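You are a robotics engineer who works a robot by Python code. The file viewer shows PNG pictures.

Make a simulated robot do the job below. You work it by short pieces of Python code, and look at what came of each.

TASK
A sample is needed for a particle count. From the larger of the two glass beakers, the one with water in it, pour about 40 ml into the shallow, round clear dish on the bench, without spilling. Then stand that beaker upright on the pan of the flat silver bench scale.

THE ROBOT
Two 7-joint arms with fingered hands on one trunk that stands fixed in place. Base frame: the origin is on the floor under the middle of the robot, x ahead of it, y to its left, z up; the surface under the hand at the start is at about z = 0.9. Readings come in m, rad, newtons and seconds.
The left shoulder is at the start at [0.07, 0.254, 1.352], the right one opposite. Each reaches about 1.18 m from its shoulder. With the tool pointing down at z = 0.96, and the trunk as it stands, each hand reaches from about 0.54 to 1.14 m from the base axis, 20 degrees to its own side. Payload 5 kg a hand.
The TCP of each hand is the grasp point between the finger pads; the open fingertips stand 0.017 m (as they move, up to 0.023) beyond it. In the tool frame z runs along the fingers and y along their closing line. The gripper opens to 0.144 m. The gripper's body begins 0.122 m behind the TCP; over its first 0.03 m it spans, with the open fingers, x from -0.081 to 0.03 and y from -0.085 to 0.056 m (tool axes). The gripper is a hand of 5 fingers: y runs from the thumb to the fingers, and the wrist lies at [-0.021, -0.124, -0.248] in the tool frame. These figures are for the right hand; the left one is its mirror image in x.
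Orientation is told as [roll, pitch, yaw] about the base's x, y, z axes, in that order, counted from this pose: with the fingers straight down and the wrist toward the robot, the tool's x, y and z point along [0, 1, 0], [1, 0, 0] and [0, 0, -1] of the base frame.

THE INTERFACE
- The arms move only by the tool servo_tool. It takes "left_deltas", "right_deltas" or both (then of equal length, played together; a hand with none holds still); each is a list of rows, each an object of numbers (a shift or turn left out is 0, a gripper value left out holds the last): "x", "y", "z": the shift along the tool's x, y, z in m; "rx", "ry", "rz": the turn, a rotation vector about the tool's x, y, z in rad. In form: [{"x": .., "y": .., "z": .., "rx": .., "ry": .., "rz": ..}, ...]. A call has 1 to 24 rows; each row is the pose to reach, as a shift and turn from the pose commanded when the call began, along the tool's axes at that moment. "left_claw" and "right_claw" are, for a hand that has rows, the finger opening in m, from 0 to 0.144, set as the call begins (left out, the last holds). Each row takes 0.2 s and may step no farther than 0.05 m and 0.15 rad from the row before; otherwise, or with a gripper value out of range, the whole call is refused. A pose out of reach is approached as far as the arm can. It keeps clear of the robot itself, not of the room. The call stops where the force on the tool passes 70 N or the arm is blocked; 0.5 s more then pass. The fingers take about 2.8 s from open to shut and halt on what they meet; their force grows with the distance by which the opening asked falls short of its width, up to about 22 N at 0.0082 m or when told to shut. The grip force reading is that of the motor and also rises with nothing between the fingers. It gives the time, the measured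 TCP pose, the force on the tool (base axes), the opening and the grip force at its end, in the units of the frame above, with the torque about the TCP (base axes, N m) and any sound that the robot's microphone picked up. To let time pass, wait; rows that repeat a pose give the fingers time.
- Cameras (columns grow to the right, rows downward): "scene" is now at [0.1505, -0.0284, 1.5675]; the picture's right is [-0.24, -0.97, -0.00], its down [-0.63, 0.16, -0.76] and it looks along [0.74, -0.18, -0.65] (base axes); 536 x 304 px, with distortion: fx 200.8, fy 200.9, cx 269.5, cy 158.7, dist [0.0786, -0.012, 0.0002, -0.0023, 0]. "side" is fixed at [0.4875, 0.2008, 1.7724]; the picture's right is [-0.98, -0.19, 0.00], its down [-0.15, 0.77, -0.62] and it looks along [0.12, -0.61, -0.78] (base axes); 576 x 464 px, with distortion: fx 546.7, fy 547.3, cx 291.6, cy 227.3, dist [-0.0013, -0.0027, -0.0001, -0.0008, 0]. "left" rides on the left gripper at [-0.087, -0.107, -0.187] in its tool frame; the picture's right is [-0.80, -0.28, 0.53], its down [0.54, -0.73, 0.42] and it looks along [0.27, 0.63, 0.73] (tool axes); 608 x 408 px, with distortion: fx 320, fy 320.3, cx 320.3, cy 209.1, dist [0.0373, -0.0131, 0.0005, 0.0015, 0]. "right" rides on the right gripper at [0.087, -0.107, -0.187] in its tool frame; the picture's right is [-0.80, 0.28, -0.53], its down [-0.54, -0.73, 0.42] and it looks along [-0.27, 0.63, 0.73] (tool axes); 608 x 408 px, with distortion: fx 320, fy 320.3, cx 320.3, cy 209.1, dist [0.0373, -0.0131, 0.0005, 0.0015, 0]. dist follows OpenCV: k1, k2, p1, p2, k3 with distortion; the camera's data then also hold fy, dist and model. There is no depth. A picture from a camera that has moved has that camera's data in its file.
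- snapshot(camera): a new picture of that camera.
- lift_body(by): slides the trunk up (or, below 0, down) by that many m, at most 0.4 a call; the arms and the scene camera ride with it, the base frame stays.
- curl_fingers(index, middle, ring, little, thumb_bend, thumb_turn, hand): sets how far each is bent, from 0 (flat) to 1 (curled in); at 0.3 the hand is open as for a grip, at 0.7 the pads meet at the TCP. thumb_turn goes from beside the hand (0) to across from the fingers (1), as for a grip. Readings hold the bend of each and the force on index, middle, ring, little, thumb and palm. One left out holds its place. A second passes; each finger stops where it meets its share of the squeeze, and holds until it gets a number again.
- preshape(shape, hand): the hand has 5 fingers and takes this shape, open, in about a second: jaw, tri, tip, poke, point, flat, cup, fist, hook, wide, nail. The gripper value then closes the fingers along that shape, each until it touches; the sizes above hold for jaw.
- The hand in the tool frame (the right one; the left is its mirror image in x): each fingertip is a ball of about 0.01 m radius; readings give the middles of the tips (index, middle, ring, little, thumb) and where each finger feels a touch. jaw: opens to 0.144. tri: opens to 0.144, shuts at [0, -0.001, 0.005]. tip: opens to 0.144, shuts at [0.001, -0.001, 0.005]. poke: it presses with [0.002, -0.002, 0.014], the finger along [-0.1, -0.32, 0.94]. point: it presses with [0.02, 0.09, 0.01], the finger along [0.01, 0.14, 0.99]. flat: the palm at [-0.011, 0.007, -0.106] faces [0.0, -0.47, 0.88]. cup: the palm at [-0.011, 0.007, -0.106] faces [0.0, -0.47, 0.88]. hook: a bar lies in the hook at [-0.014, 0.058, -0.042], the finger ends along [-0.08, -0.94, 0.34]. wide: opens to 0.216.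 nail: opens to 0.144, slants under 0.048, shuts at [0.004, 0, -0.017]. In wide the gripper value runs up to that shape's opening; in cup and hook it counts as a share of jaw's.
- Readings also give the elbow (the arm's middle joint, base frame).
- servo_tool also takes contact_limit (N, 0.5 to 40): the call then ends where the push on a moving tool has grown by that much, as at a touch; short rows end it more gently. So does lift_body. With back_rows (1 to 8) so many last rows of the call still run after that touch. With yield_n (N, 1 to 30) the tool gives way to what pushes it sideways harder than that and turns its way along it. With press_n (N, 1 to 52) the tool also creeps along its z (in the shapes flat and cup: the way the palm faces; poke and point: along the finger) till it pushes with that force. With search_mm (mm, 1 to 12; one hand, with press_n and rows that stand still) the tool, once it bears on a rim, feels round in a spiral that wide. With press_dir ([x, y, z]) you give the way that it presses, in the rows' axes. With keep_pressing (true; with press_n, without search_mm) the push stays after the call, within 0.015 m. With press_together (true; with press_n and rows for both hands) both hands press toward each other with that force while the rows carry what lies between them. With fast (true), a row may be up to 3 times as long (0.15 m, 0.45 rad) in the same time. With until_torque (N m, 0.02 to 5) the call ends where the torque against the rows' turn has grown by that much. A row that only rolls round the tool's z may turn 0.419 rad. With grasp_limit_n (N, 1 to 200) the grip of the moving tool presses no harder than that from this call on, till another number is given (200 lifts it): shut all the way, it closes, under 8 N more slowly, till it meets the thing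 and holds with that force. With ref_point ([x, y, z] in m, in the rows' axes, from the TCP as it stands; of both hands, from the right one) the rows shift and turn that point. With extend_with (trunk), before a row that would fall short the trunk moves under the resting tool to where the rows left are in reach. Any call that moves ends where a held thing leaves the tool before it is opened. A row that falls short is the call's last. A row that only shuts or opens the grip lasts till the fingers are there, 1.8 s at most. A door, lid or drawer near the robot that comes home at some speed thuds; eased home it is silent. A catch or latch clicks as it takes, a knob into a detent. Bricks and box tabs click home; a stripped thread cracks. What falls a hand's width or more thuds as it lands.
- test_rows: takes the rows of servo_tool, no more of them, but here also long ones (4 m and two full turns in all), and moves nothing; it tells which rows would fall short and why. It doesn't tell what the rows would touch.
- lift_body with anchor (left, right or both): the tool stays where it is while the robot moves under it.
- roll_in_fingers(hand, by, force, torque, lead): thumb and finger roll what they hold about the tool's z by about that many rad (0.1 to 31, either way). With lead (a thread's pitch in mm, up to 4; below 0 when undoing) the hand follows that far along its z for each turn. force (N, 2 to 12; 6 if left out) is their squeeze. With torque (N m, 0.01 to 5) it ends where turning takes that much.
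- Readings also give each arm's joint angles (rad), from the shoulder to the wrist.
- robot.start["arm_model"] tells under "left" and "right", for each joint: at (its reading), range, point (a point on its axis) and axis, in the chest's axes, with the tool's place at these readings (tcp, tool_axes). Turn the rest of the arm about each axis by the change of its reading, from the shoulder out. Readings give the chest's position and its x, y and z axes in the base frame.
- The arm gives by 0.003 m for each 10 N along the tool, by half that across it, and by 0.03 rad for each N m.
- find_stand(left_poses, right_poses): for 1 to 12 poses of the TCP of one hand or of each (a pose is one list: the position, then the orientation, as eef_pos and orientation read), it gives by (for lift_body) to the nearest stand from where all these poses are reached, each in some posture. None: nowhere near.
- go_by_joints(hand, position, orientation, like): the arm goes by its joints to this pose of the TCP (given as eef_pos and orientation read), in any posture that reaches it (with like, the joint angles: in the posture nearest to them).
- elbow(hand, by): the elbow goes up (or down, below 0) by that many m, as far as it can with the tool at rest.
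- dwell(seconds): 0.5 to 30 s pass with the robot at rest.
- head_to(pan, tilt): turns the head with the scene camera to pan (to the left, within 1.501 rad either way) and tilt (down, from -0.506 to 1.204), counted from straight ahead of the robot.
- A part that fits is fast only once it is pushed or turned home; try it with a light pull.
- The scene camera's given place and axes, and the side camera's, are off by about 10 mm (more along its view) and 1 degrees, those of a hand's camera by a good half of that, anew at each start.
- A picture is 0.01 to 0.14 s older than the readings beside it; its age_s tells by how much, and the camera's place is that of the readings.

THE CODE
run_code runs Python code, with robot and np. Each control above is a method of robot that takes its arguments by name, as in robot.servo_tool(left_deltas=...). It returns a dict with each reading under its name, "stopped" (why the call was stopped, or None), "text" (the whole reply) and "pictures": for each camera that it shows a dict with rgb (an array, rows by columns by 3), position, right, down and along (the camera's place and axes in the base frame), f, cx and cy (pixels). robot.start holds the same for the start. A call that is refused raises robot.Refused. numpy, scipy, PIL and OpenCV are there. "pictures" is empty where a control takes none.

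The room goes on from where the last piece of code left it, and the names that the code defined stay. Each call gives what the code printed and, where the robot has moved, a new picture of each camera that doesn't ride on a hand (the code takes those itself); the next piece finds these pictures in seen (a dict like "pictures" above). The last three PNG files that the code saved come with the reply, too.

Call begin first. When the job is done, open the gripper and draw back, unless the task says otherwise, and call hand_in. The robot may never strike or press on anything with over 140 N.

Request:
begin()

```text
The code runs in /workdir/runs/start0.
clock: 0.0
left_eef_pos: [0.8333, -0.0013, 1.2255]
left_orientation: [0.002, 0.002, 0.001]
left_contact_force: [0.1, -0.6, 0.5]
left_wrist_torque: [-0.05, 0.03, 0.01]
left_grip_width: 0.1435
left_finger_force: 0.0
left_shape: jaw
left_bend: [0.3, 0.3, 0.3, 0.3, 0.3, 0.97]
left_finger forces: [0.0, 0.1, 0.0, 0.0, 0.1, 0.0]
left_fingertips: [[-0.0085, 0.0808, 0.0053], [0.0153, 0.0821, 0.0063], [0.0387, 0.0819, 0.0002], [0.0611, 0.0794, -0.0255], [0.0001, -0.083, 0.0034]]
left_joint angles: [1.114, 0.047, -0.574, 1.576, 0.304, -1.936, 0.621]
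left_elbow: [0.5018, 0.2578, 1.1724]
right_eef_pos: [0.4627, -0.7145, 1.1678]
right_orientation: [0.0, 0.002, -0.002]
right_contact_force: [-0.2, 0.7, -0.4]
right_wrist_torque: [-0.02, -0.02, 0.01]
right_grip_width: 0.1438
right_finger_force: 0.0
right_shape: jaw
right_bend: [0.3, 0.3, 0.3, 0.3, 0.3, 0.97]
right_finger forces: [0.0, 0.1, 0.1, 0.1, 0.0, 0.0]
right_fingertips: [[0.0088, 0.0809, 0.0051], [-0.0166, 0.082, 0.0063], [-0.0387, 0.0834, 0.0006], [-0.0617, 0.0803, -0.0254], [-0.0003, -0.0827, 0.0034]]
right_joint angles: [-0.44, 1.038, 1.082, 1.993, 1.326, -1.609, -0.058]
right_elbow: [-0.004, -0.6733, 1.1539]
trunk travel left (down, up): [-0.45, 0.49]
chest position: [0.0056, -0.0041, 1.3521]
chest axes: [[1.0, -0.0002, -0.0046], [0.0002, 1.0, 0.0031], [0.0045, -0.0031, 1.0]]
head pan, tilt: [-0.246, 0.703]
at 0 s; pictures: scene, side
```

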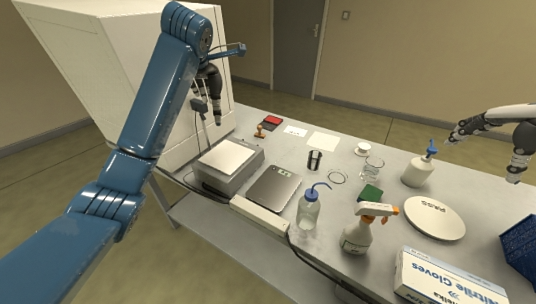

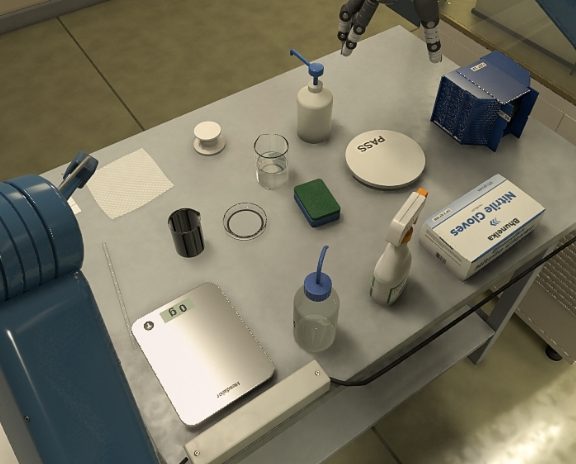

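```python
import cv2, numpy as np, json
from PIL import Image
print(robot.start.keys())
P=robot.start['pictures']
for k,v in P.items(): print(k,{a:b for a,b in v.items() if a!='rgb'})
def save(pic,name,box=None,s=2):
    im=Image.fromarray(pic['rgb'] if isinstance(pic,dict) else pic)
    if box: im=im.crop(box)
    im=im.resize((int(im.width*s),int(im.height*s)),Image.BICUBIC); im.save(name)
save(P['side'],'a.png',(130,100,380,300),4)
save(P['scene'],'b.png',(230,110,450,260),5)
r=robot.snapshot(camera='right'); print(r.keys())
save(r['pictures']['right'],'c.png',None,2)
print(robot.start['arm_model'])
```

```text
dict_keys(['stopped', 'text', 'clock', 'left_eef_pos', 'left_orientation', 'left_contact_force', 'left_wrist_torque', 'left_grip_width', 'left_finger_force', 'left_shape', 'left_bend', 'left_finger forces', 'left_fingertips', 'left_joint angles', 'left_elbow', 'right_eef_pos', 'right_orientation', 'right_contact_force', 'right_wrist_torque', 'right_grip_width', 'right_finger_force', 'right_shape', 'right_bend', 'right_finger forces', 'right_fingertips', 'right_joint angles', 'right_elbow', 'trunk travel left (down, up)', 'chest position', 'chest axes', 'head pan, tilt', 'pictures', 'arm_model'])
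scene {'position': array([ 0.1505, -0.0284,  1.5675]), 'right': array([-0.2444, -0.9697, -0.0019]), 'down': array([-0.6311,  0.1605, -0.7589]), 'along': array([ 0.7362, -0.1843, -0.6512]), 'f': 200.8, 'cx': 269.5, 'cy': 158.7, 'fy': 200.9, 'dist': array([ 0.0786, -0.012 ,  0.0002, -0.0023,  0.    ]), 'model': 'radial', 'age_s': 0.035}
right {'position': array([ 0.3563, -0.6271,  1.3559]), 'right': array([ 0.2842, -0.7973,  0.5323]), 'down': array([-0.7259, -0.5416, -0.4238]), 'along': array([ 0.6263, -0.2661, -0.7328]), 'f': 320.0, 'cx': 320.3, 'cy': 209.1, 'fy': 320.3, 'dist': array([ 0.0373, -0.0131,  0.0005,  0.0015,  0.    ]), 'model': 'radial', 'age_s': 0.029}
left {'position': array([ 0.7262, -0.0883,  1.4141]), 'right': array([-0.2846, -0.7964, -0.5336]), 'down': array([-0.7262,  0.5424, -0.4223]), 'along': array([ 0.6258,  0.2673, -0.7328]), 'f': 320.0, 'cx': 320.3, 'cy': 209.1, 'fy': 320.3, 'dist': array([ 0.0373, -0.0131,  0.0005,  0.0015,  0.    ]), 'model': 'radial', 'age_s': 0.041}
side {'position': array([0.4875, 0.2008, 1.7724]), 'right': array([-0.9826, -0.1856,  0.    ]), 'down': array([-0.1454,  0.7696, -0.6218]), 'along': array([ 0.1154, -0.611 , -0.7832]), 'f': 546.7, 'cx': 291.6, 'cy': 227.3, 'fy': 547.3, 'dist': array([-0.0013, -0.0027, -0.0001, -0.0008,  0.    ]), 'model': 'radial', 'age_s': 0.077}
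dict_keys(['stopped', 'text', 'taken', 'pictures'])
{'left': {'at': [1.11387, 0.04695, -0.57404, 1.57568, 0.30439, -1.93574, 0.62151], 'range': [[-1.15192, 2.96706], [-0.40143, 2.56563], [-2.56563, 2.56563], [0.03491, 2.51327], [-2.86234, 2.86234], [-2.00713, 2.00713], [-3.00197, 3.00197]], 'point': [[0.0638, 0.1758, 0.0002], [0.0638, 0.2579, -0.0001], [0.19, 0.2643, -0.0614], [0.498, 0.2602, -0.1783], [0.583, 0.187, -0.0901], [0.6963, 0.0283, 0.1296], [0.7297, 0.0281, 0.0859]], 'axis': [[0.0, -1.0, 0.0031], [0.4371, 0.0027, 0.8994], [-0.8984, -0.0456, 0.4368], [-0.2019, -0.8404, -0.503], [-0.3856, 0.5403, -0.7479], [-0.4624, -0.8146, -0.3501], [-0.6082, 0.0041, 0.7938]], 'slides': [False, False, False, False, False, False, False], 'tcp': [0.8225, 0.0057, -0.1175], 'tool_axes': [[0.0002, 1.0, -0.005], [1.0, -0.0002, 0.008], [0.008, -0.005, -1.0]]}, 'right': {'at': [-0.43895, 1.03882, 1.08176, 1.99247, 1.32558, -1.60972, -0.05794], 'range': [[-1.15192, 2.96706], [-0.40143, 2.56563], [-2.56563, 2.56563], [0.03491, 2.51327], [-2.86234, 2.86234], [-2.00713, 2.00713], [-3.00197, 3.00197]], 'point': [[0.0638, -0.1676, 0.0012], [0.0638, -0.2496, 0.0015], [0.0339, -0.3708, -0.0627], [-0.0098, -0.6693, -0.1952], [0.1003, -0.7108, -0.1146], [0.326, -0.7266, 0.0727], [0.3594, -0.7269, 0.0291]], 'axis': [[0.0, -1.0, 0.0031], [-0.9071, 0.0013, 0.4209], [-0.2135, -0.8632, -0.4574], [-0.6304, -0.236, 0.7396], [0.7684, -0.0538, 0.6377], [-0.0456, -0.9985, -0.0293], [0.6079, -0.0045, -0.794]], 'slides': [False, False, False, False, False, False, False], 'tcp': [0.4522, -0.7068, -0.1747], 'tool_axes': [[-0.0004, 1.0, -0.0059], [1.0, 0.0004, 0.0077], [0.0077, -0.0059, -1.0]]}}
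at 0 s; pictures: a.png, b.png, c.png
```

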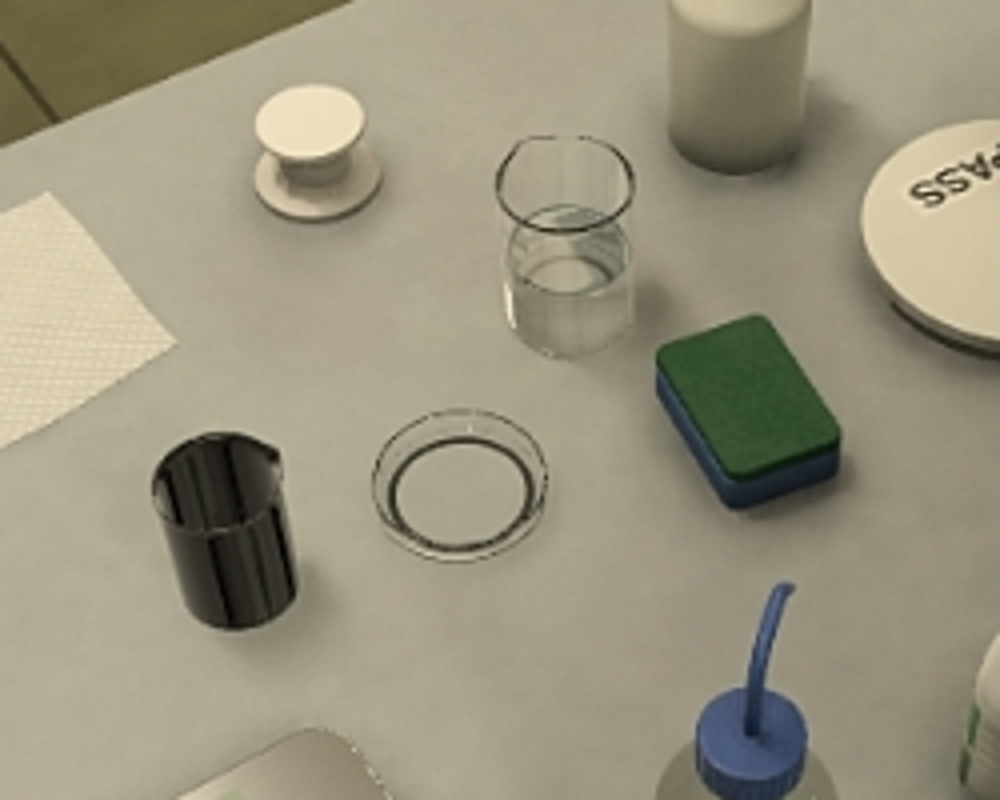

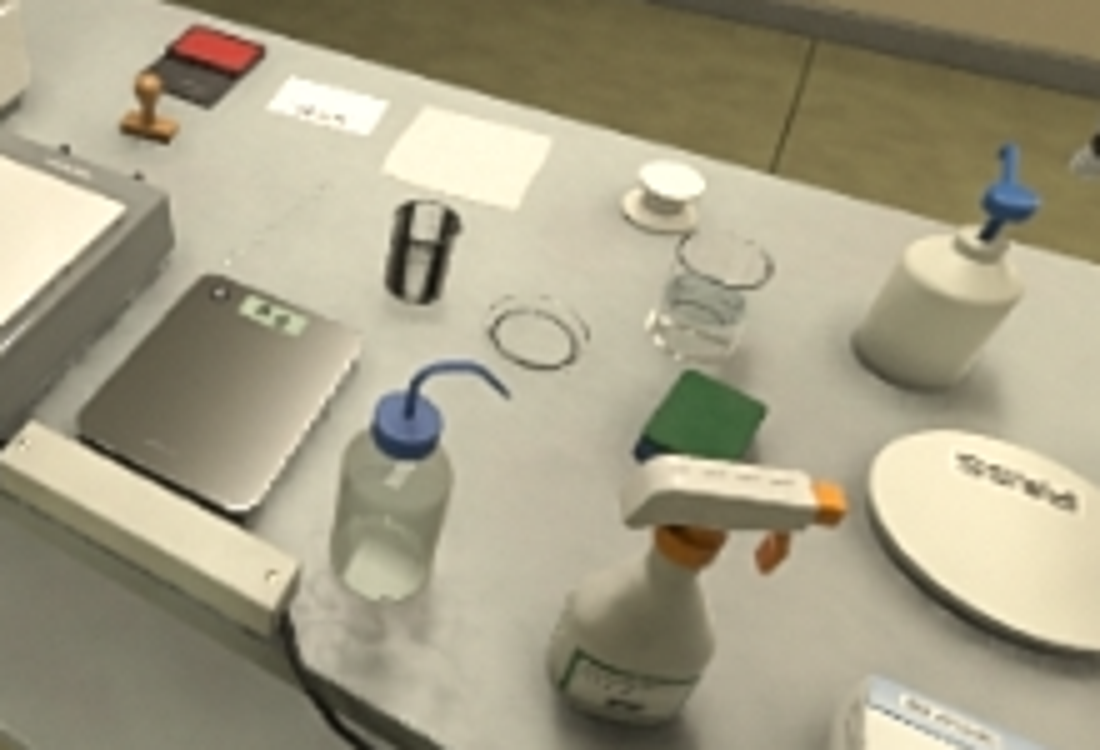

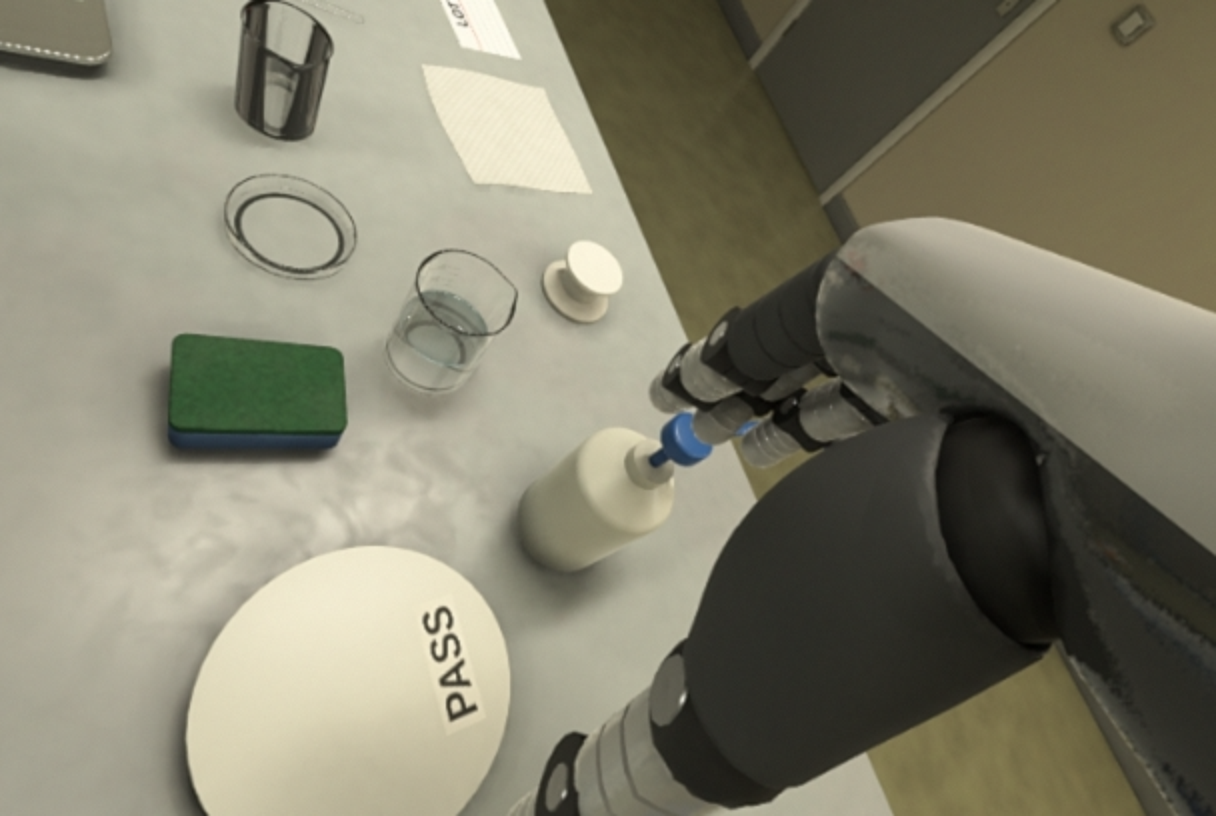

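```python
def KD(p):
    return np.array([[p['f'],0,p['cx']],[0,p['fy'],p['cy']],[0,0,1.]]), np.array(p['dist'],float)
def ray(p,u,v):
    K,D=KD(p)
    n=cv2.undistortPoints(np.array([[[u,v]]],float),K,D)[0,0]
    d=n[0]*np.array(p['right'])+n[1]*np.array(p['down'])+np.array(p['along'])
    return np.array(p['position']), d/np.linalg.norm(d)
def onz(p,u,v,z):
    o,d=ray(p,u,v); return o+d*(z-o[2])/d[2]
def proj(p,X):
    X=np.atleast_2d(np.array(X,float))
    R=np.array([p['right'],p['down'],p['along']])
    c=(X-np.array(p['position']))@R.T
    K,D=KD(p)
    return cv2.projectPoints(c,np.zeros(3),np.zeros(3),K,D)[0][:,0]
def tri(obs):
    A=np.zeros((3,3));b=np.zeros(3)
    rs=[ray(*o) for o in obs]
    for o,d in rs:
        M=np.eye(3)-np.outer(d,d);A+=M;b+=M@o
    X=np.linalg.solve(A,b)
    return X.round(4),[round(float(np.linalg.norm(np.cross(X-o,d))),4) for o,d in rs]
R0=r['pictures']['right']; S0=P['side']; C0=P['scene']; L0=P['left']
sd=lambda x,y:(S0,130+x/4,100+y/4)
sc=lambda x,y:(C0,230+x/5,110+y/5)
rr=lambda x,y:(R0,x/2,y/2)
print('dish ring',tri([sd(461,494),sc(534,337),rr(288,233)]))
print('dish rim',tri([sd(460,483),sc(538,330),rr(290,225)]))
print('beaker rim',tri([sd(565,183),sc(725,260),rr(466,293)]))
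print('beaker water',tri([sd(567,249),sc(707,298),rr(443,328)]))
print('knob top',tri([sd(310,122),sc(671,179),rr(594,267)]))
print('paper',tri([sd(176,343),sc(515,208),rr(474,183)]),tri([sd(50,192),sc(552,139),rr(592,193)]))
print('pump',tri([(S0,316,68),sc(1011,200),rr(686,438)]))
print('darkrim',tri([sd(217,481),sc(425,220),rr(288,32)]))
print('sponge',tri([sd(748,396),sc(703,416),rr(258,386)]))
print('wash cap',tri([sd(752,725),sc(408,412)]))
print('wash tip',tri([sd(790,588),sc(507,395)]))
print('spray noz',tri([(S0,423,192),sc(830,502)]))
print('spray back',tri([(S0,392,226),sc(640,480)]))
print('scale disp',tri([(S0,177,311),sc(272,315)]))
save(L0,'c.png',None,2)
save(S0,'a.png',None,2)
```

```text
dish ring (array([ 0.7003, -0.47  ,  0.9064]), [0.0097, 0.0095, 0.0069])
dish rim (array([ 0.6999, -0.4704,  0.9159]), [0.0101, 0.0105, 0.0067])
beaker rim (array([ 0.6725, -0.6072,  0.9965]), [0.01, 0.0103, 0.0066])
beaker water (array([ 0.6718, -0.606 ,  0.9513]), [0.0106, 0.0105, 0.0075])
knob top (array([ 0.8372, -0.6829,  0.9453]), [0.0091, 0.0109, 0.0074])
paper (array([ 0.878 , -0.5447,  0.9036]), [0.0084, 0.0099, 0.0063]) (array([ 0.9862, -0.6451,  0.9017]), [0.009, 0.0117, 0.0071])
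pump (array([ 0.6092, -0.7703,  1.0757]), [0.0099, 0.0098, 0.0083])
darkrim (array([ 0.7951, -0.3957,  0.9844]), [0.0079, 0.0086, 0.0053])
sponge (array([ 0.5642, -0.5356,  0.9367]), [0.0096, 0.0076, 0.007])
wash cap (array([ 0.5336, -0.2652,  1.0519]), [0.0016, 0.0016])
wash tip (array([ 0.5285, -0.3319,  1.0554]), [0.0022, 0.0022])
spray noz (array([ 0.387 , -0.4355,  1.1027]), [0.0005, 0.0005])
spray back (array([ 0.4307, -0.3591,  1.091 ]), [0.0031, 0.0031])
scale disp (array([ 0.7873, -0.2568,  0.8971]), [0.0043, 0.0043])
at 0 s; pictures: c.png, a.png
```

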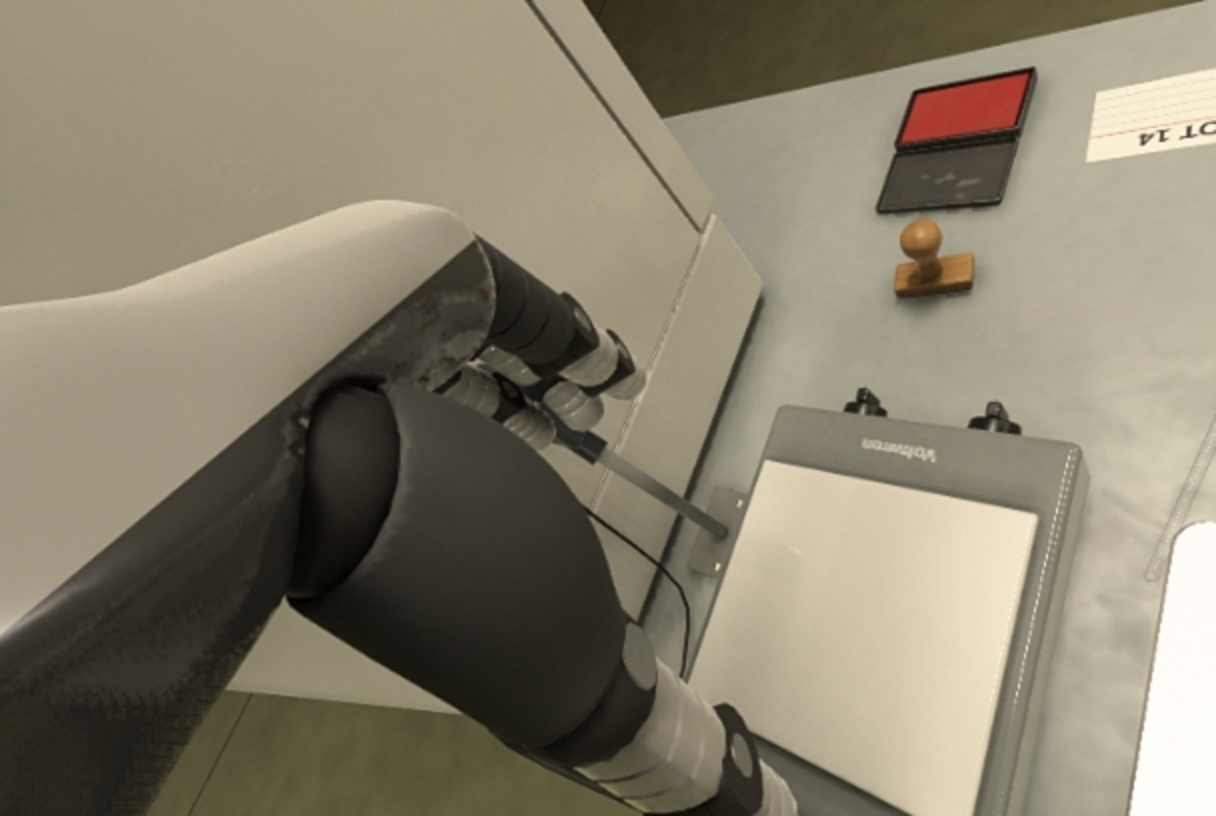

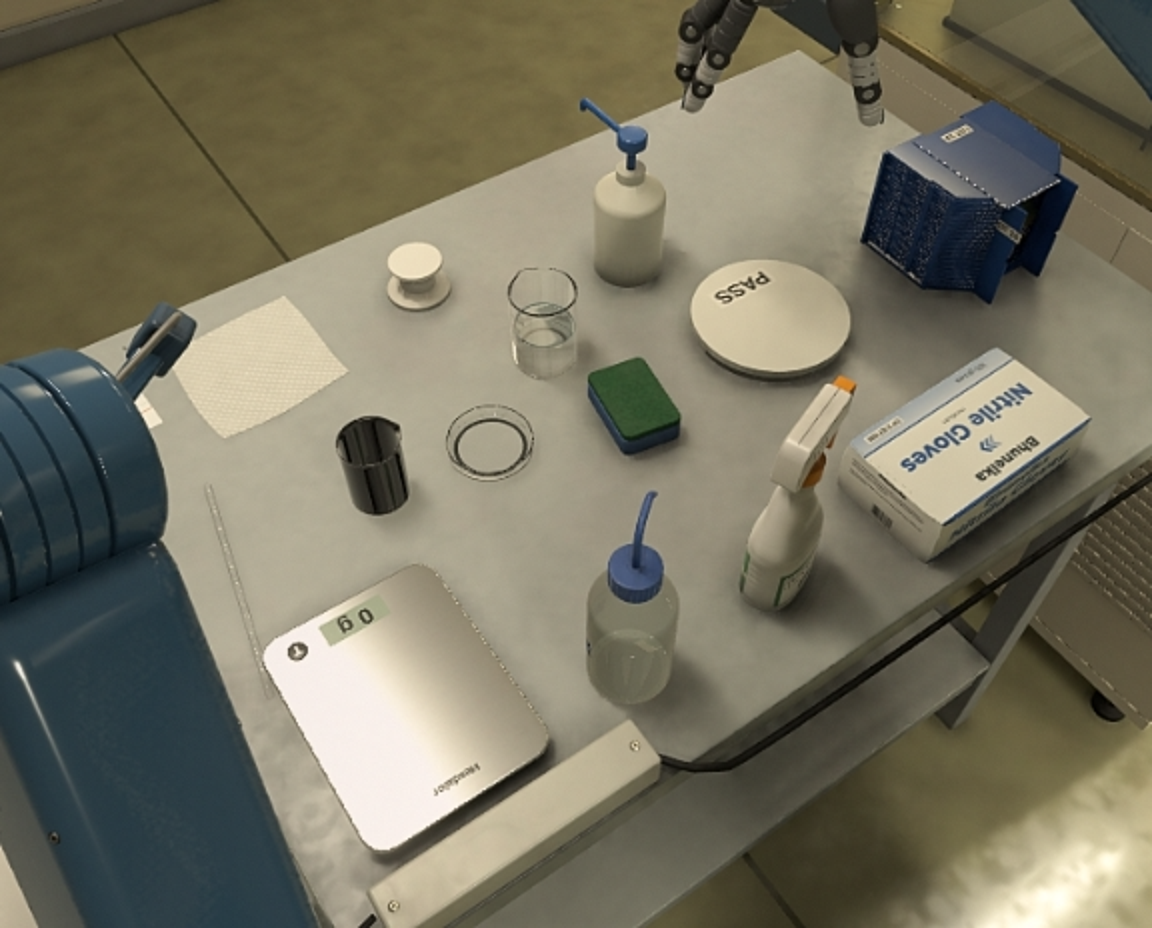

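```python
from scipy.spatial.transform import Rotation as Rot
RB=np.array([[0,1,0],[1,0,0],[0,0,-1.]]).T
def o2R(o): return Rot.from_euler('xyz',o).as_matrix()@RB
def R2o(R): return Rot.from_matrix(R@RB.T).as_euler('xyz')
ST=dict(robot.start)
def upd(r):
    for k,v in r.items():
        if k not in('pictures',): ST[k]=v
    return r
def pose(h='right'): return np.array(ST[h+'_eef_pos'],float), o2R(ST[h+'_orientation'])
def mkrow(p0,R0_,p,R):
    d=R0_.T@(p-p0); w=Rot.from_matrix(R0_.T@R).as_rotvec()
    return dict(x=float(d[0]),y=float(d[1]),z=float(d[2]),rx=float(w[0]),ry=float(w[1]),rz=float(w[2]))
def interp(p0,Ra,p,R,dl=0.03,da=0.1,smooth=True,n=None):
    w=Rot.from_matrix(Ra.T@R).as_rotvec()
    k=1.57 if smooth else 1
    if n is None: n=max(2,int(np.ceil(k*max(np.linalg.norm(p-p0)/dl,np.linalg.norm(w)/da))))
    out=[]
    for i in range(1,n+1):
        s=i/n
        if smooth: s=(1-np.cos(np.pi*s))/2
        out.append((p0+(p-p0)*s, Ra@Rot.from_rotvec(w*s).as_matrix()))
    return out
def show(h='right'):
    print(h,'t',ST['clock'],'pos',ST[h+'_eef_pos'],'ori',ST[h+'_orientation'],'F',ST[h+'_contact_force'],'w',ST[h+'_grip_width'],'q',ST[h+'_joint angles'],'elb',ST[h+'_elbow'],'stop',ST['stopped'])
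def play(path,h='right',**kw):
    p0,Ra=pose(h)
    for i in range(0,len(path),24):
        ch=path[i:i+24]
        r=upd(robot.servo_tool(**{h+'_deltas':[mkrow(p0,Ra,*x) for x in ch]},**kw))
        if r['stopped']: print('STOP',r['stopped']); return r
        p0,Ra=ch[-1]
    return r
def move(p,R=None,h='right',dl=0.04,da=0.12,**kw):
    p0,Ra=pose(h)
    if R is None: R=Ra
    r=play(interp(p0,Ra,np.array(p,float),R,dl,da),h,**kw); show(h); return r
def test(poses,h='right'):
    p0,Ra=pose(h)
    r=robot.test_rows(**{h+'_deltas':[mkrow(p0,Ra,np.array(p,float),R) for p,R in poses]})
    print(r['text']); return r
SH=[]
def snap(c='right'):
    p=robot.snapshot(camera=c)['pictures'][c]; p['cam']=c; SH.append(p); return p
for nm,(pic,c,s) in dict(side=(S0,sd(565,183),sd(526,138)),right=(R0,rr(465,293),rr(516,293))).items():
    a=onz(*c,0.995);b=onz(*s,0.995);print(nm,a,b,b-a,np.degrees(np.arctan2(*(b-a)[1::-1])))
for i in range(3):
    r=upd(robot.dwell(seconds=10)); print(r['right_contact_force'],r['right_wrist_torque'])
print(r['text'])
save(R0,'c.png',(170,105,290,215),8)
```

```text
side [ 0.68295287 -0.60835155  0.995     ] [ 0.7101547  -0.63795136  0.995     ] [ 2.72018287e-02 -2.95998017e-02 -1.11022302e-16] -47.41739884619345
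right [ 0.66917822 -0.60093795  0.995     ] [ 0.69759312 -0.62969953  0.995     ] [ 2.84149088e-02 -2.87615847e-02  1.11022302e-16] -45.347394833753896
[-0.2, 0.6, -0.6] [-0.02, -0.01, 0.01]
[-0.3, 0.3, 0.9] [0.0, -0.02, -0.02]
[-1.0, -0.2, 0.0] [0.01, -0.02, -0.01]
clock: 30.0
left_eef_pos: [0.833, -0.001, 1.2253]
left_orientation: [0.002, 0.002, 0.001]
left_contact_force: [0.2, 0.6, 0.2]
left_mean force: [0.04, 0.01, -0.02]
left_wrist_torque: [0.02, -0.01, 0.0]
left_grip_width: 0.1435
left_finger_force: 0.0
left_shape: jaw
left_bend: [0.3, 0.3, 0.3, 0.3, 0.3, 0.97]
left_finger forces: [0.1, 0.0, 0.0, 0.1, 0.0, 0.0]
left_fingertips: [[-0.0085, 0.0808, 0.0053], [0.0153, 0.0821, 0.0063], [0.0387, 0.0819, 0.0002], [0.0611, 0.0794, -0.0255], [0.0001, -0.083, 0.0034]]
left_joint angles: [1.114, 0.047, -0.574, 1.576, 0.304, -1.937, 0.621]
left_elbow: [0.5018, 0.2578, 1.1724]
right_eef_pos: [0.4625, -0.7142, 1.1681]
right_orientation: [0.002, 0.002, -0.002]
right_contact_force: [-1.0, -0.2, 0.0]
right_mean force: [0.03, -0.05, 0.11]
right_wrist_torque: [0.01, -0.02, -0.01]
right_grip_width: 0.1438
right_finger_force: 0.0
right_shape: jaw
right_bend: [0.3, 0.3, 0.3, 0.3, 0.3, 0.97]
right_finger forces: [0.0, 0.0, 0.1, 0.0, 0.0, 0.0]
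right_fingertips: [[0.0088, 0.0809, 0.0051], [-0.0166, 0.082, 0.0063], [-0.0387, 0.0834, 0.0006], [-0.0617, 0.0803, -0.0254], [-0.0003, -0.0827, 0.0034]]
right_joint angles: [-0.438, 1.04, 1.082, 1.993, 1.326, -1.611, -0.058]
right_elbow: [-0.0036, -0.6739, 1.1569]
trunk travel left (down, up): [-0.45, 0.49]
chest position: [0.0055, -0.0042, 1.3521]
chest axes: [[1.0, 0.0, -0.0045], [0.0, 1.0, 0.0031], [0.0045, -0.0031, 1.0]]
head pan, tilt: [-0.246, 0.703]
at 30 s; pictures: scene, side, c.png
```

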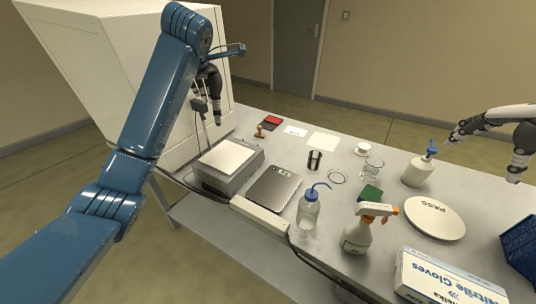

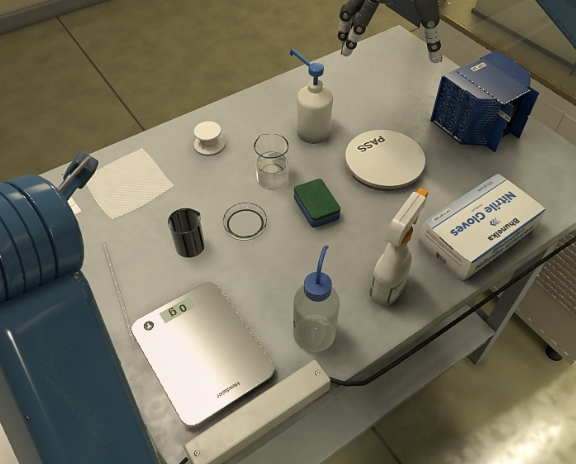

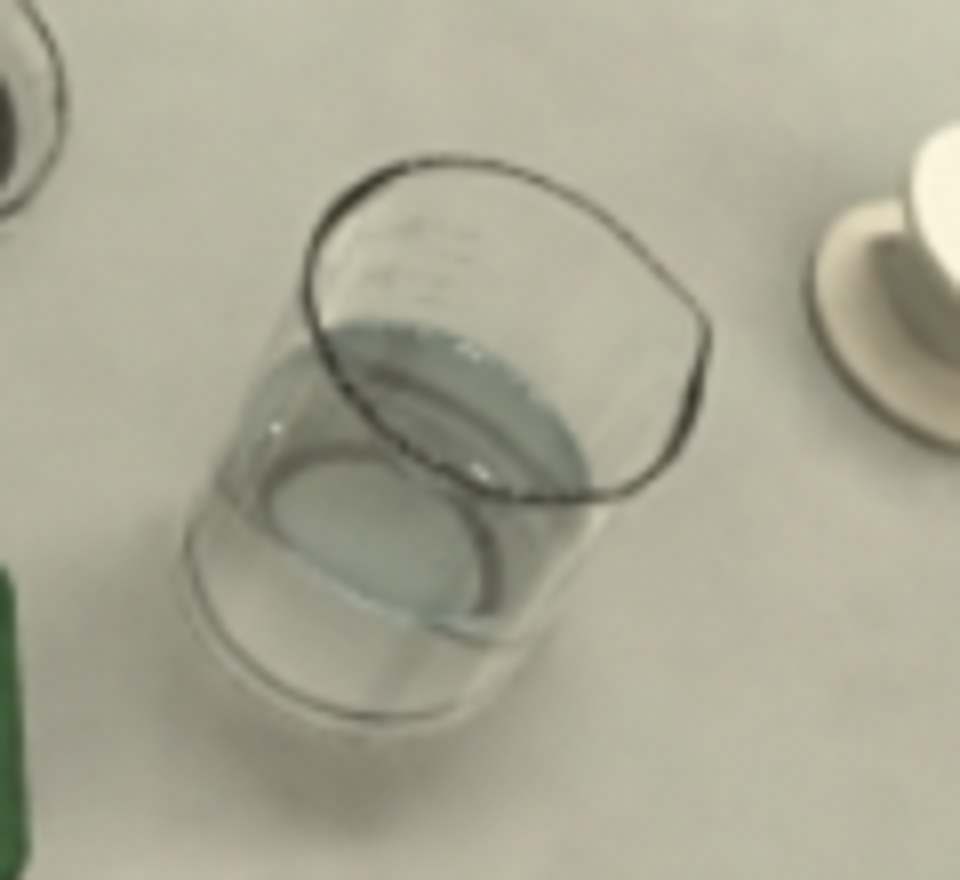

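```python
from scipy.optimize import least_squares
AM=robot.start['arm_model']
def fk(q,h='right',dz=0.,cp=None,ca=None):
    m=AM[h]; Rr=np.eye(3); t=np.zeros(3); pts=[]
    for i in range(7):
        p=np.array(m['point'][i]); a=np.array(m['axis'][i]); a=a/np.linalg.norm(a)
        pts.append(Rr@p+t)
        Ri=Rot.from_rotvec(a*(q[i]-m['at'][i])).as_matrix()
        t=Rr@(p-Ri@p)+t; Rr=Rr@Ri
    tcp=Rr@np.array(m['tcp'])+t; T=Rr@np.array(m['tool_axes']).T
    CA=np.array(robot.start['chest axes']).T; CP=np.array(robot.start['chest position'])+[0,0,dz]
    return CA@tcp+CP, CA@T, np.array(pts)@CA.T+CP
print(fk(AM['right']['at']))
def gR(psi,al):
    psi,al=np.radians([psi,al])
    z=np.array([np.cos(al)*np.cos(psi),np.cos(al)*np.sin(psi),-np.sin(al)]); y=np.array([np.sin(psi),-np.cos(psi),0]); return np.array([np.cross(y,z),y,z]).T
def ik(p,R,q0,h='right',dz=0.,ez=None):
    rg=np.array(AM[h]['range'])
    def f(q):
        a,T,pts=fk(q,h,dz)
        e=[(a-p)*10,Rot.from_matrix(T@R.T).as_rotvec()*3,0.003*(q-q0)]
        if ez is not None: e.append([0.3*(pts[3][2]-ez)])
        return np.concatenate(e)
    s=least_squares(f,np.clip(q0,rg[:,0]+.03,rg[:,1]-.03),bounds=(rg[:,0]+.02,rg[:,1]-.02))
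    a,T,pts=fk(s.x,h,dz)
    return s.x,np.linalg.norm(a-p)+0.1*np.linalg.norm(Rot.from_matrix(T@R.T).as_rotvec()),pts
# obstacles as spheres
OB={}
def cyl(x,y,r,z0,z1): return [(x,y,z,r) for z in np.arange(z0,z1+1e-6,0.01)]
def seg(a,b,r): return [tuple(np.array(a)+(np.array(b)-np.array(a))*s)+(r,) for s in np.linspace(0,1,8)]
OB['wash']=cyl(.535,-.265,.04,.9,1.02)+seg((.535,-.265,1.05),(.533,-.28,1.10),.015)+seg((.533,-.28,1.10),(.528,-.335,1.07),.012)
OB['spray']=cyl(.425,-.375,.04,.9,1.02)+seg((.435,-.355,1.09),(.385,-.44,1.10),.025)
OB['pump']=cyl(.612,-.768,.042,.9,1.01)+seg((.612,-.768,1.07),(.66,-.82,1.08),.02)
OB['dark']=cyl(.795,-.396,.032,.9,.965)
def clear(pts,p,R):
    caps=[(pts[1],pts[3],.07),(pts[3],pts[4],.065),(pts[4],pts[5],.058),(pts[5],pts[5],.07),(pts[5],p+R@[-.021,-.02,-.12],.055),(p+R@[0.087,-.107,-.187],)*2+(.035,),(p+R@[-.06,.06,-.07],p+R@[.01,.06,-.07],.03)]
    out={}
    for k,v in OB.items():
        v=np.array(v); best=9
        for a,b,r_ in caps:
            d=b-a; s=np.clip((v[:,:3]-a)@d/(d@d+1e-9),0,1)
            best=min(best,(np.linalg.norm(v[:,:3]-a-s[:,None]*d,axis=1)-v[:,3]-r_).min())
        out[k]=round(float(best),3)
    return out
q0=np.array(AM['right']['at'])
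B=np.array([.672,-.605,.965])
for dz in(0.1,0.3):
  for psi in(-46,-25,0,25):
    for al in(35,45,55):
        R=gR(psi,al); q,e,pts=ik(B,R,q0,dz=dz,ez=1.22+dz)
        print(dz,psi,al,round(e,3),q.round(2),pts[3].round(2),pts[5].round(2),clear(pts,B,R))
r=upd(robot.preshape(shape='tri',hand='right')); print(r['right_fingertips'],r['right_bend'])
```

```text
(array([ 0.45687249, -0.71044887,  1.1731288 ]), array([[-2.26550000e-04,  1.00003473e+00,  3.19882000e-03],
       [ 1.00001837e+00,  1.76130000e-04, -2.80154000e-03],
       [-2.79816000e-03,  3.10124000e-03, -1.00005371e+00]]), array([[ 0.06937188, -0.17171648,  1.35248696],
       [ 0.06935683, -0.25371741,  1.35253276],
       [ 0.03914369, -0.37471241,  1.28809458],
       [-0.00521226, -0.67279292,  1.15487025],
       [ 0.10524214, -0.7145648 ,  1.23483514],
       [ 0.33178183, -0.73099057,  1.42104794],
       [ 0.36498557, -0.73116209,  1.37729337]]))
0.1 -46 35 0.0 [ 0.41 -0.38  0.71  1.65 -1.44 -1.03  2.22] [ 0.27 -0.1   1.06] [ 0.61 -0.36  1.09] {'wash': -0.057, 'spray': 0.026, 'pump': 0.088, 'dark': 0.124}
0.1 -46 45 0.0 [ 0.49 -0.38  0.77  1.66 -1.38 -1.14  2.  ] [ 0.3  -0.1   1.07] [ 0.63 -0.38  1.13] {'wash': -0.065, 'spray': 0.031, 'pump': 0.081, 'dark': 0.13}
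0.1 -46 55 0.0 [ 0.61 -0.38  0.85  1.63 -1.38 -1.23  1.82] [ 0.34 -0.1   1.1 ] [ 0.65 -0.4   1.16] {'wash': -0.05, 'spray': 0.046, 'pump': 0.074, 'dark': 0.136}
0.1 -25 35 0.0 [ 0.25  0.95 -0.69  1.83 -0.18 -1.69  2.98] [ 0.17 -0.62  1.18] [ 0.53 -0.4   1.09] {'wash': -0.013, 'spray': -0.031, 'pump': 0.059, 'dark': 0.176}
0.1 -25 45 0.0 [ 0.48  1.06 -0.93  1.83  0.12 -1.73  2.98] [ 0.21 -0.65  1.24] [ 0.55 -0.41  1.13] {'wash': 0.016, 'spray': 0.016, 'pump': 0.055, 'dark': 0.175}
0.1 -25 55 0.0 [ 0.82  1.12 -1.28  1.8   0.42 -1.71  2.98] [ 0.25 -0.66  1.3 ] [ 0.58 -0.42  1.16] {'wash': 0.053, 'spray': 0.069, 'pump': 0.052, 'dark': 0.174}
0.1 0 35 0.0 [ 0.08  1.19 -0.67  1.91 -0.2  -1.21  2.98] [ 0.11 -0.68  1.26] [ 0.46 -0.48  1.09] {'wash': 0.082, 'spray': -0.012, 'pump': 0.031, 'dark': 0.219}
0.1 0 45 0.0 [ 0.46  1.29 -1.05  1.92  0.06 -1.27  2.91] [ 0.16 -0.69  1.32] [ 0.48 -0.48  1.13] {'wash': 0.081, 'spray': 0.012, 'pump': 0.031, 'dark': 0.215}
0.1 0 55 0.0 [ 0.53  1.27 -1.03  1.91  0.25 -1.33  2.69] [ 0.17 -0.69  1.32] [ 0.51 -0.48  1.16] {'wash': 0.088, 'spray': 0.048, 'pump': 0.031, 'dark': 0.209}
0.1 25 35 0.0 [-0.2   1.32 -0.43  1.83 -0.34 -0.63  2.98] [ 0.07 -0.7   1.32] [ 0.42 -0.58  1.09] {'wash': 0.182, 'spray': 0.054, 'pump': -0.002, 'dark': 0.249}
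0.1 25 45 0.0 [-0.16  1.31 -0.39  1.87 -0.   -0.72  2.58] [ 0.08 -0.7   1.32] [ 0.45 -0.57  1.13] {'wash': 0.175, 'spray': 0.054, 'pump': -0.002, 'dark': 0.243}
0.1 25 55 0.0 [-0.02  1.31 -0.46  1.88  0.24 -0.86  2.29] [ 0.1  -0.7   1.32] [ 0.47 -0.56  1.16] {'wash': 0.165, 'spray': 0.065, 'pump': -0.001, 'dark': 0.235}
0.3 -46 35 0.0 [ 0.56 -0.38  1.17  1.17 -2.02 -0.7   2.81] [ 0.32 -0.11  1.28] [ 0.61 -0.36  1.09] {'wash': -0.038, 'spray': 0.045, 'pump': 0.088, 'dark': 0.124}
0.3 -46 45 0.0 [ 0.62 -0.38  1.2   1.21 -1.81 -0.76  2.47] [ 0.34 -0.11  1.3 ] [ 0.63 -0.38  1.13] {'wash': -0.002, 'spray': 0.066, 'pump': 0.081, 'dark': 0.129}
0.3 -46 55 0.001 [ 0.79 -0.38  1.43  1.21 -1.86 -0.75  2.24] [ 0.39 -0.11  1.34] [ 0.65 -0.4   1.16] {'wash': 0.045, 'spray': 0.106, 'pump': 0.074, 'dark': 0.136}
0.3 -25 35 0.0 [ 0.38 -0.38  1.06  1.37 -1.51 -0.35  2.27] [ 0.25 -0.11  1.24] [ 0.53 -0.4   1.09] {'wash': -0.016, 'spray': -0.034, 'pump': 0.059, 'dark': 0.176}
0.3 -25 45 0.0 [ 0.43 -0.38  1.07  1.41 -1.27 -0.5   1.88] [ 0.27 -0.11  1.25] [ 0.55 -0.41  1.13] {'wash': 0.008, 'spray': -0.002, 'pump': 0.055, 'dark': 0.175}
0.3 -25 55 0.0 [ 0.53 -0.38  1.14  1.41 -1.24 -0.63  1.65] [ 0.31 -0.11  1.28] [ 0.58 -0.43  1.16] {'wash': 0.027, 'spray': 0.036, 'pump': 0.052, 'dark': 0.174}
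0.3 0 35 0.0 [-0.03  0.78 -0.51  1.45 -0.57 -0.92  2.98] [ 0.09 -0.57  1.31] [ 0.46 -0.48  1.09] {'wash': 0.082, 'spray': -0.021, 'pump': 0.031, 'dark': 0.219}
0.3 0 45 0.0 [ 0.25  0.97 -0.94  1.5  -0.23 -1.07  2.98] [ 0.16 -0.62  1.38] [ 0.48 -0.48  1.13] {'wash': 0.081, 'spray': 0.012, 'pump': 0.031, 'dark': 0.215}
0.3 0 55 0.0 [ 0.66  1.05 -1.47  1.51  0.09 -1.12  2.98] [ 0.23 -0.64  1.45] [ 0.51 -0.48  1.16] {'wash': 0.088, 'spray': 0.048, 'pump': 0.031, 'dark': 0.209}
0.3 25 35 0.0 [-0.12  0.84 -0.36  1.37 -0.77 -0.36  2.98] [ 0.06 -0.59  1.33] [ 0.42 -0.58  1.09] {'wash': 0.182, 'spray': 0.054, 'pump': -0.002, 'dark': 0.249}
0.3 25 45 0.0 [ 0.19  1.08 -0.93  1.44 -0.45 -0.58  2.98] [ 0.14 -0.65  1.42] [ 0.45 -0.57  1.13] {'wash': 0.175, 'spray': 0.054, 'pump': -0.002, 'dark': 0.243}
0.3 25 55 0.0 [ 0.77  1.15 -1.68  1.49 -0.17 -0.71  2.98] [ 0.22 -0.67  1.49] [ 0.47 -0.56  1.16] {'wash': 0.165, 'spray': 0.065, 'pump': -0.001, 'dark': 0.235}
[[0.0129, 0.0805, 0.0057], [-0.0127, 0.0817, 0.005], [-0.0364, -0.0108, -0.0755], [-0.0521, -0.0131, -0.0813], [-0.0003, -0.0827, 0.0034]] [0.3, 0.3, 0.93, 0.93, 0.31, 0.97]
at 31 s; pictures: scene, side
```

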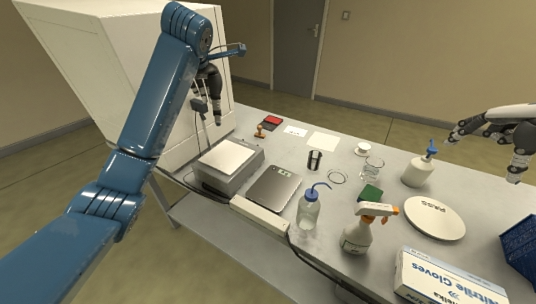

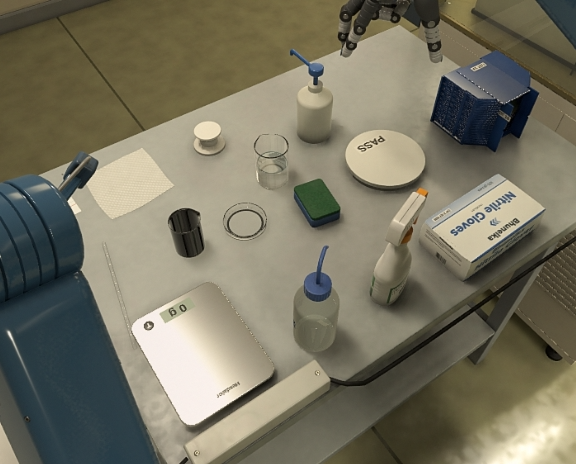

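```python
r=upd(robot.lift_body(by=0.15)); show(); show('left')
snap()
RG=gR(-15,60)
test([((0.60,-0.58,1.25),RG),((0.63,-0.595,1.10),RG),(B,RG)])
move((0.56,-0.62,1.28),gR(40,78)); a=snap(); save(a,'a.png',None,1.5)
move((0.60,-0.58,1.25),RG); b=snap(); save(b,'b.png',None,1.5)
print(ST['chest position'])
```

```text
right t 33.3 pos [0.4627, -0.7145, 1.3179] ori [0.002, 0.003, -0.002] F [0.2, -0.3, 0.4] w 0.1431 q [-0.442, 1.04, 1.082, 1.993, 1.326, -1.609, -0.056] elb [-0.0048, -0.6755, 1.3037] stop None
left t 33.3 pos [0.8337, -0.0019, 1.3765] ori [0.002, 0.002, 0.001] F [0.0, -0.3, 0.5] w 0.1435 q [1.114, 0.047, -0.572, 1.576, 0.304, -1.937, 0.62] elb [0.5026, 0.2566, 1.3207] stop None
every row is in reach
right fingertips at the last pose, as now bent (base frame): [[0.664, -0.686, 0.97], [0.642, -0.681, 0.956], [0.606, -0.576, 1.017], [0.59, -0.57, 1.017], [0.694, -0.524, 0.965]]
right t 36.7 pos [0.5599, -0.6176, 1.2815] ori [0.207, -0.002, -0.874] F [0.5, 0.1, 0.0] w 0.1431 q [-0.323, 1.173, 0.642, 2.215, 0.855, -1.616, 1.218] elb [0.0442, -0.6925, 1.3394] stop None
right t 39.9 pos [0.5984, -0.5828, 1.252] ori [0.529, 0.001, -1.829] F [0.4, -0.5, -0.4] w 0.1431 q [0.468, 1.307, -0.459, 2.26, 0.597, -2.018, 2.546] elb [0.1645, -0.6997, 1.3935] stop None
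[0.0083, -0.0038, 1.5026]
at 40 s; pictures: scene, side, a.png, b.png
```

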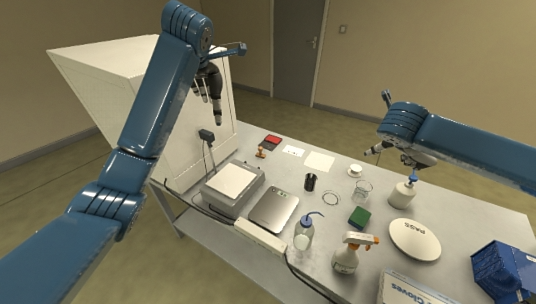

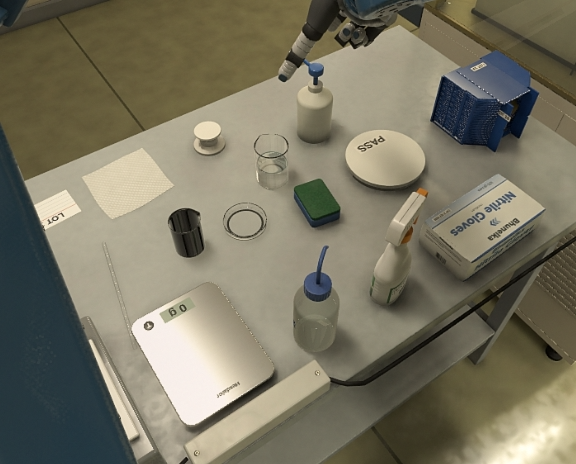

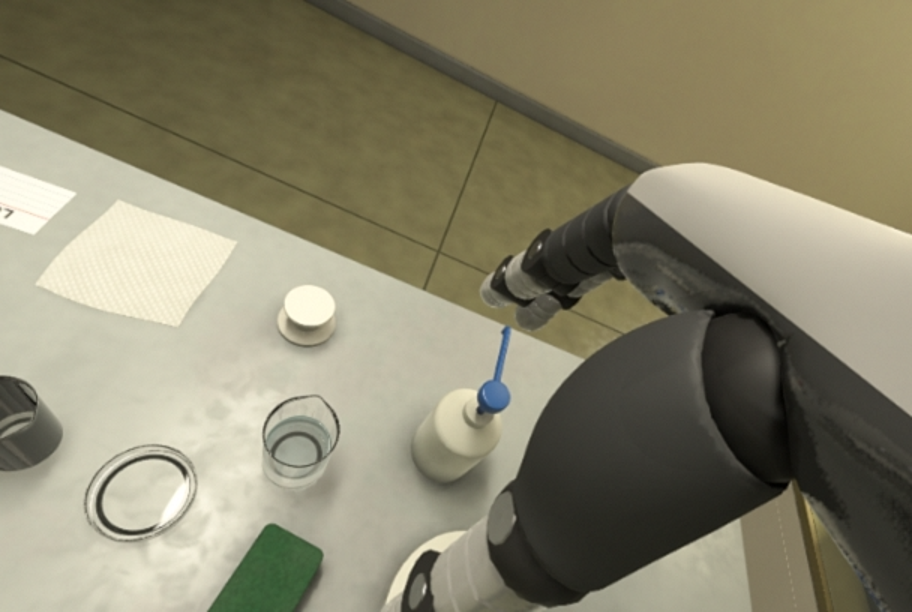

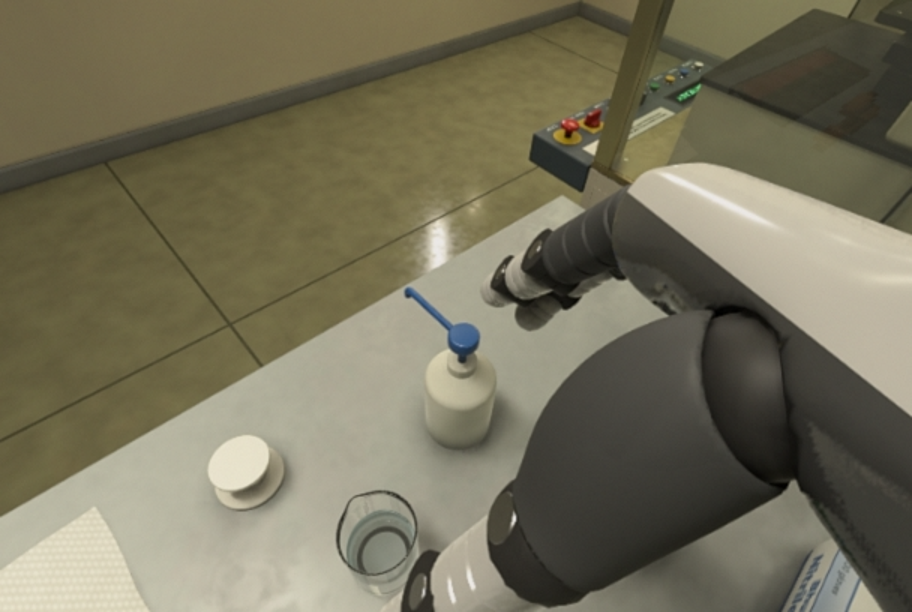

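```python
move((0.64,-0.58,1.12),gR(-5,60)); c=snap(); save(c,'a.png',None,2)
move((0.66,-0.54,1.11),gR(45,65)); d=snap(); save(d,'b.png',None,2)
move((0.64,-0.50,1.10),gR(80,80)); e=snap(); save(e,'c.png',None,2)
print(len(SH))
```

```text
right t 41.5 pos [0.6391, -0.5776, 1.1214] ori [0.514, -0.003, -1.655] F [0.4, -0.1, 0.3] w 0.1431 q [0.354, 1.26, -0.604, 2.126, 0.408, -1.695, 2.501] elb [0.153, -0.6915, 1.3617] stop None
right t 44.2 pos [0.6617, -0.5398, 1.1071] ori [0.441, -0.001, -0.787] F [0.2, -0.1, 0.9] w 0.1431 q [0.26, 1.517, -0.635, 2.058, 0.585, -0.838, 1.88] elb [0.1093, -0.7201, 1.4622] stop None
right t 46.3 pos [0.6397, -0.5001, 1.1006] ori [0.179, -0.007, -0.176] F [-0.4, 0.5, -0.9] w 0.1431 q [0.354, 1.482, -0.658, 2.025, 0.934, -0.763, 0.977] elb [0.1172, -0.7191, 1.4527] stop None
6
at 46 s; pictures: scene, side, a.png, b.png, c.png
```

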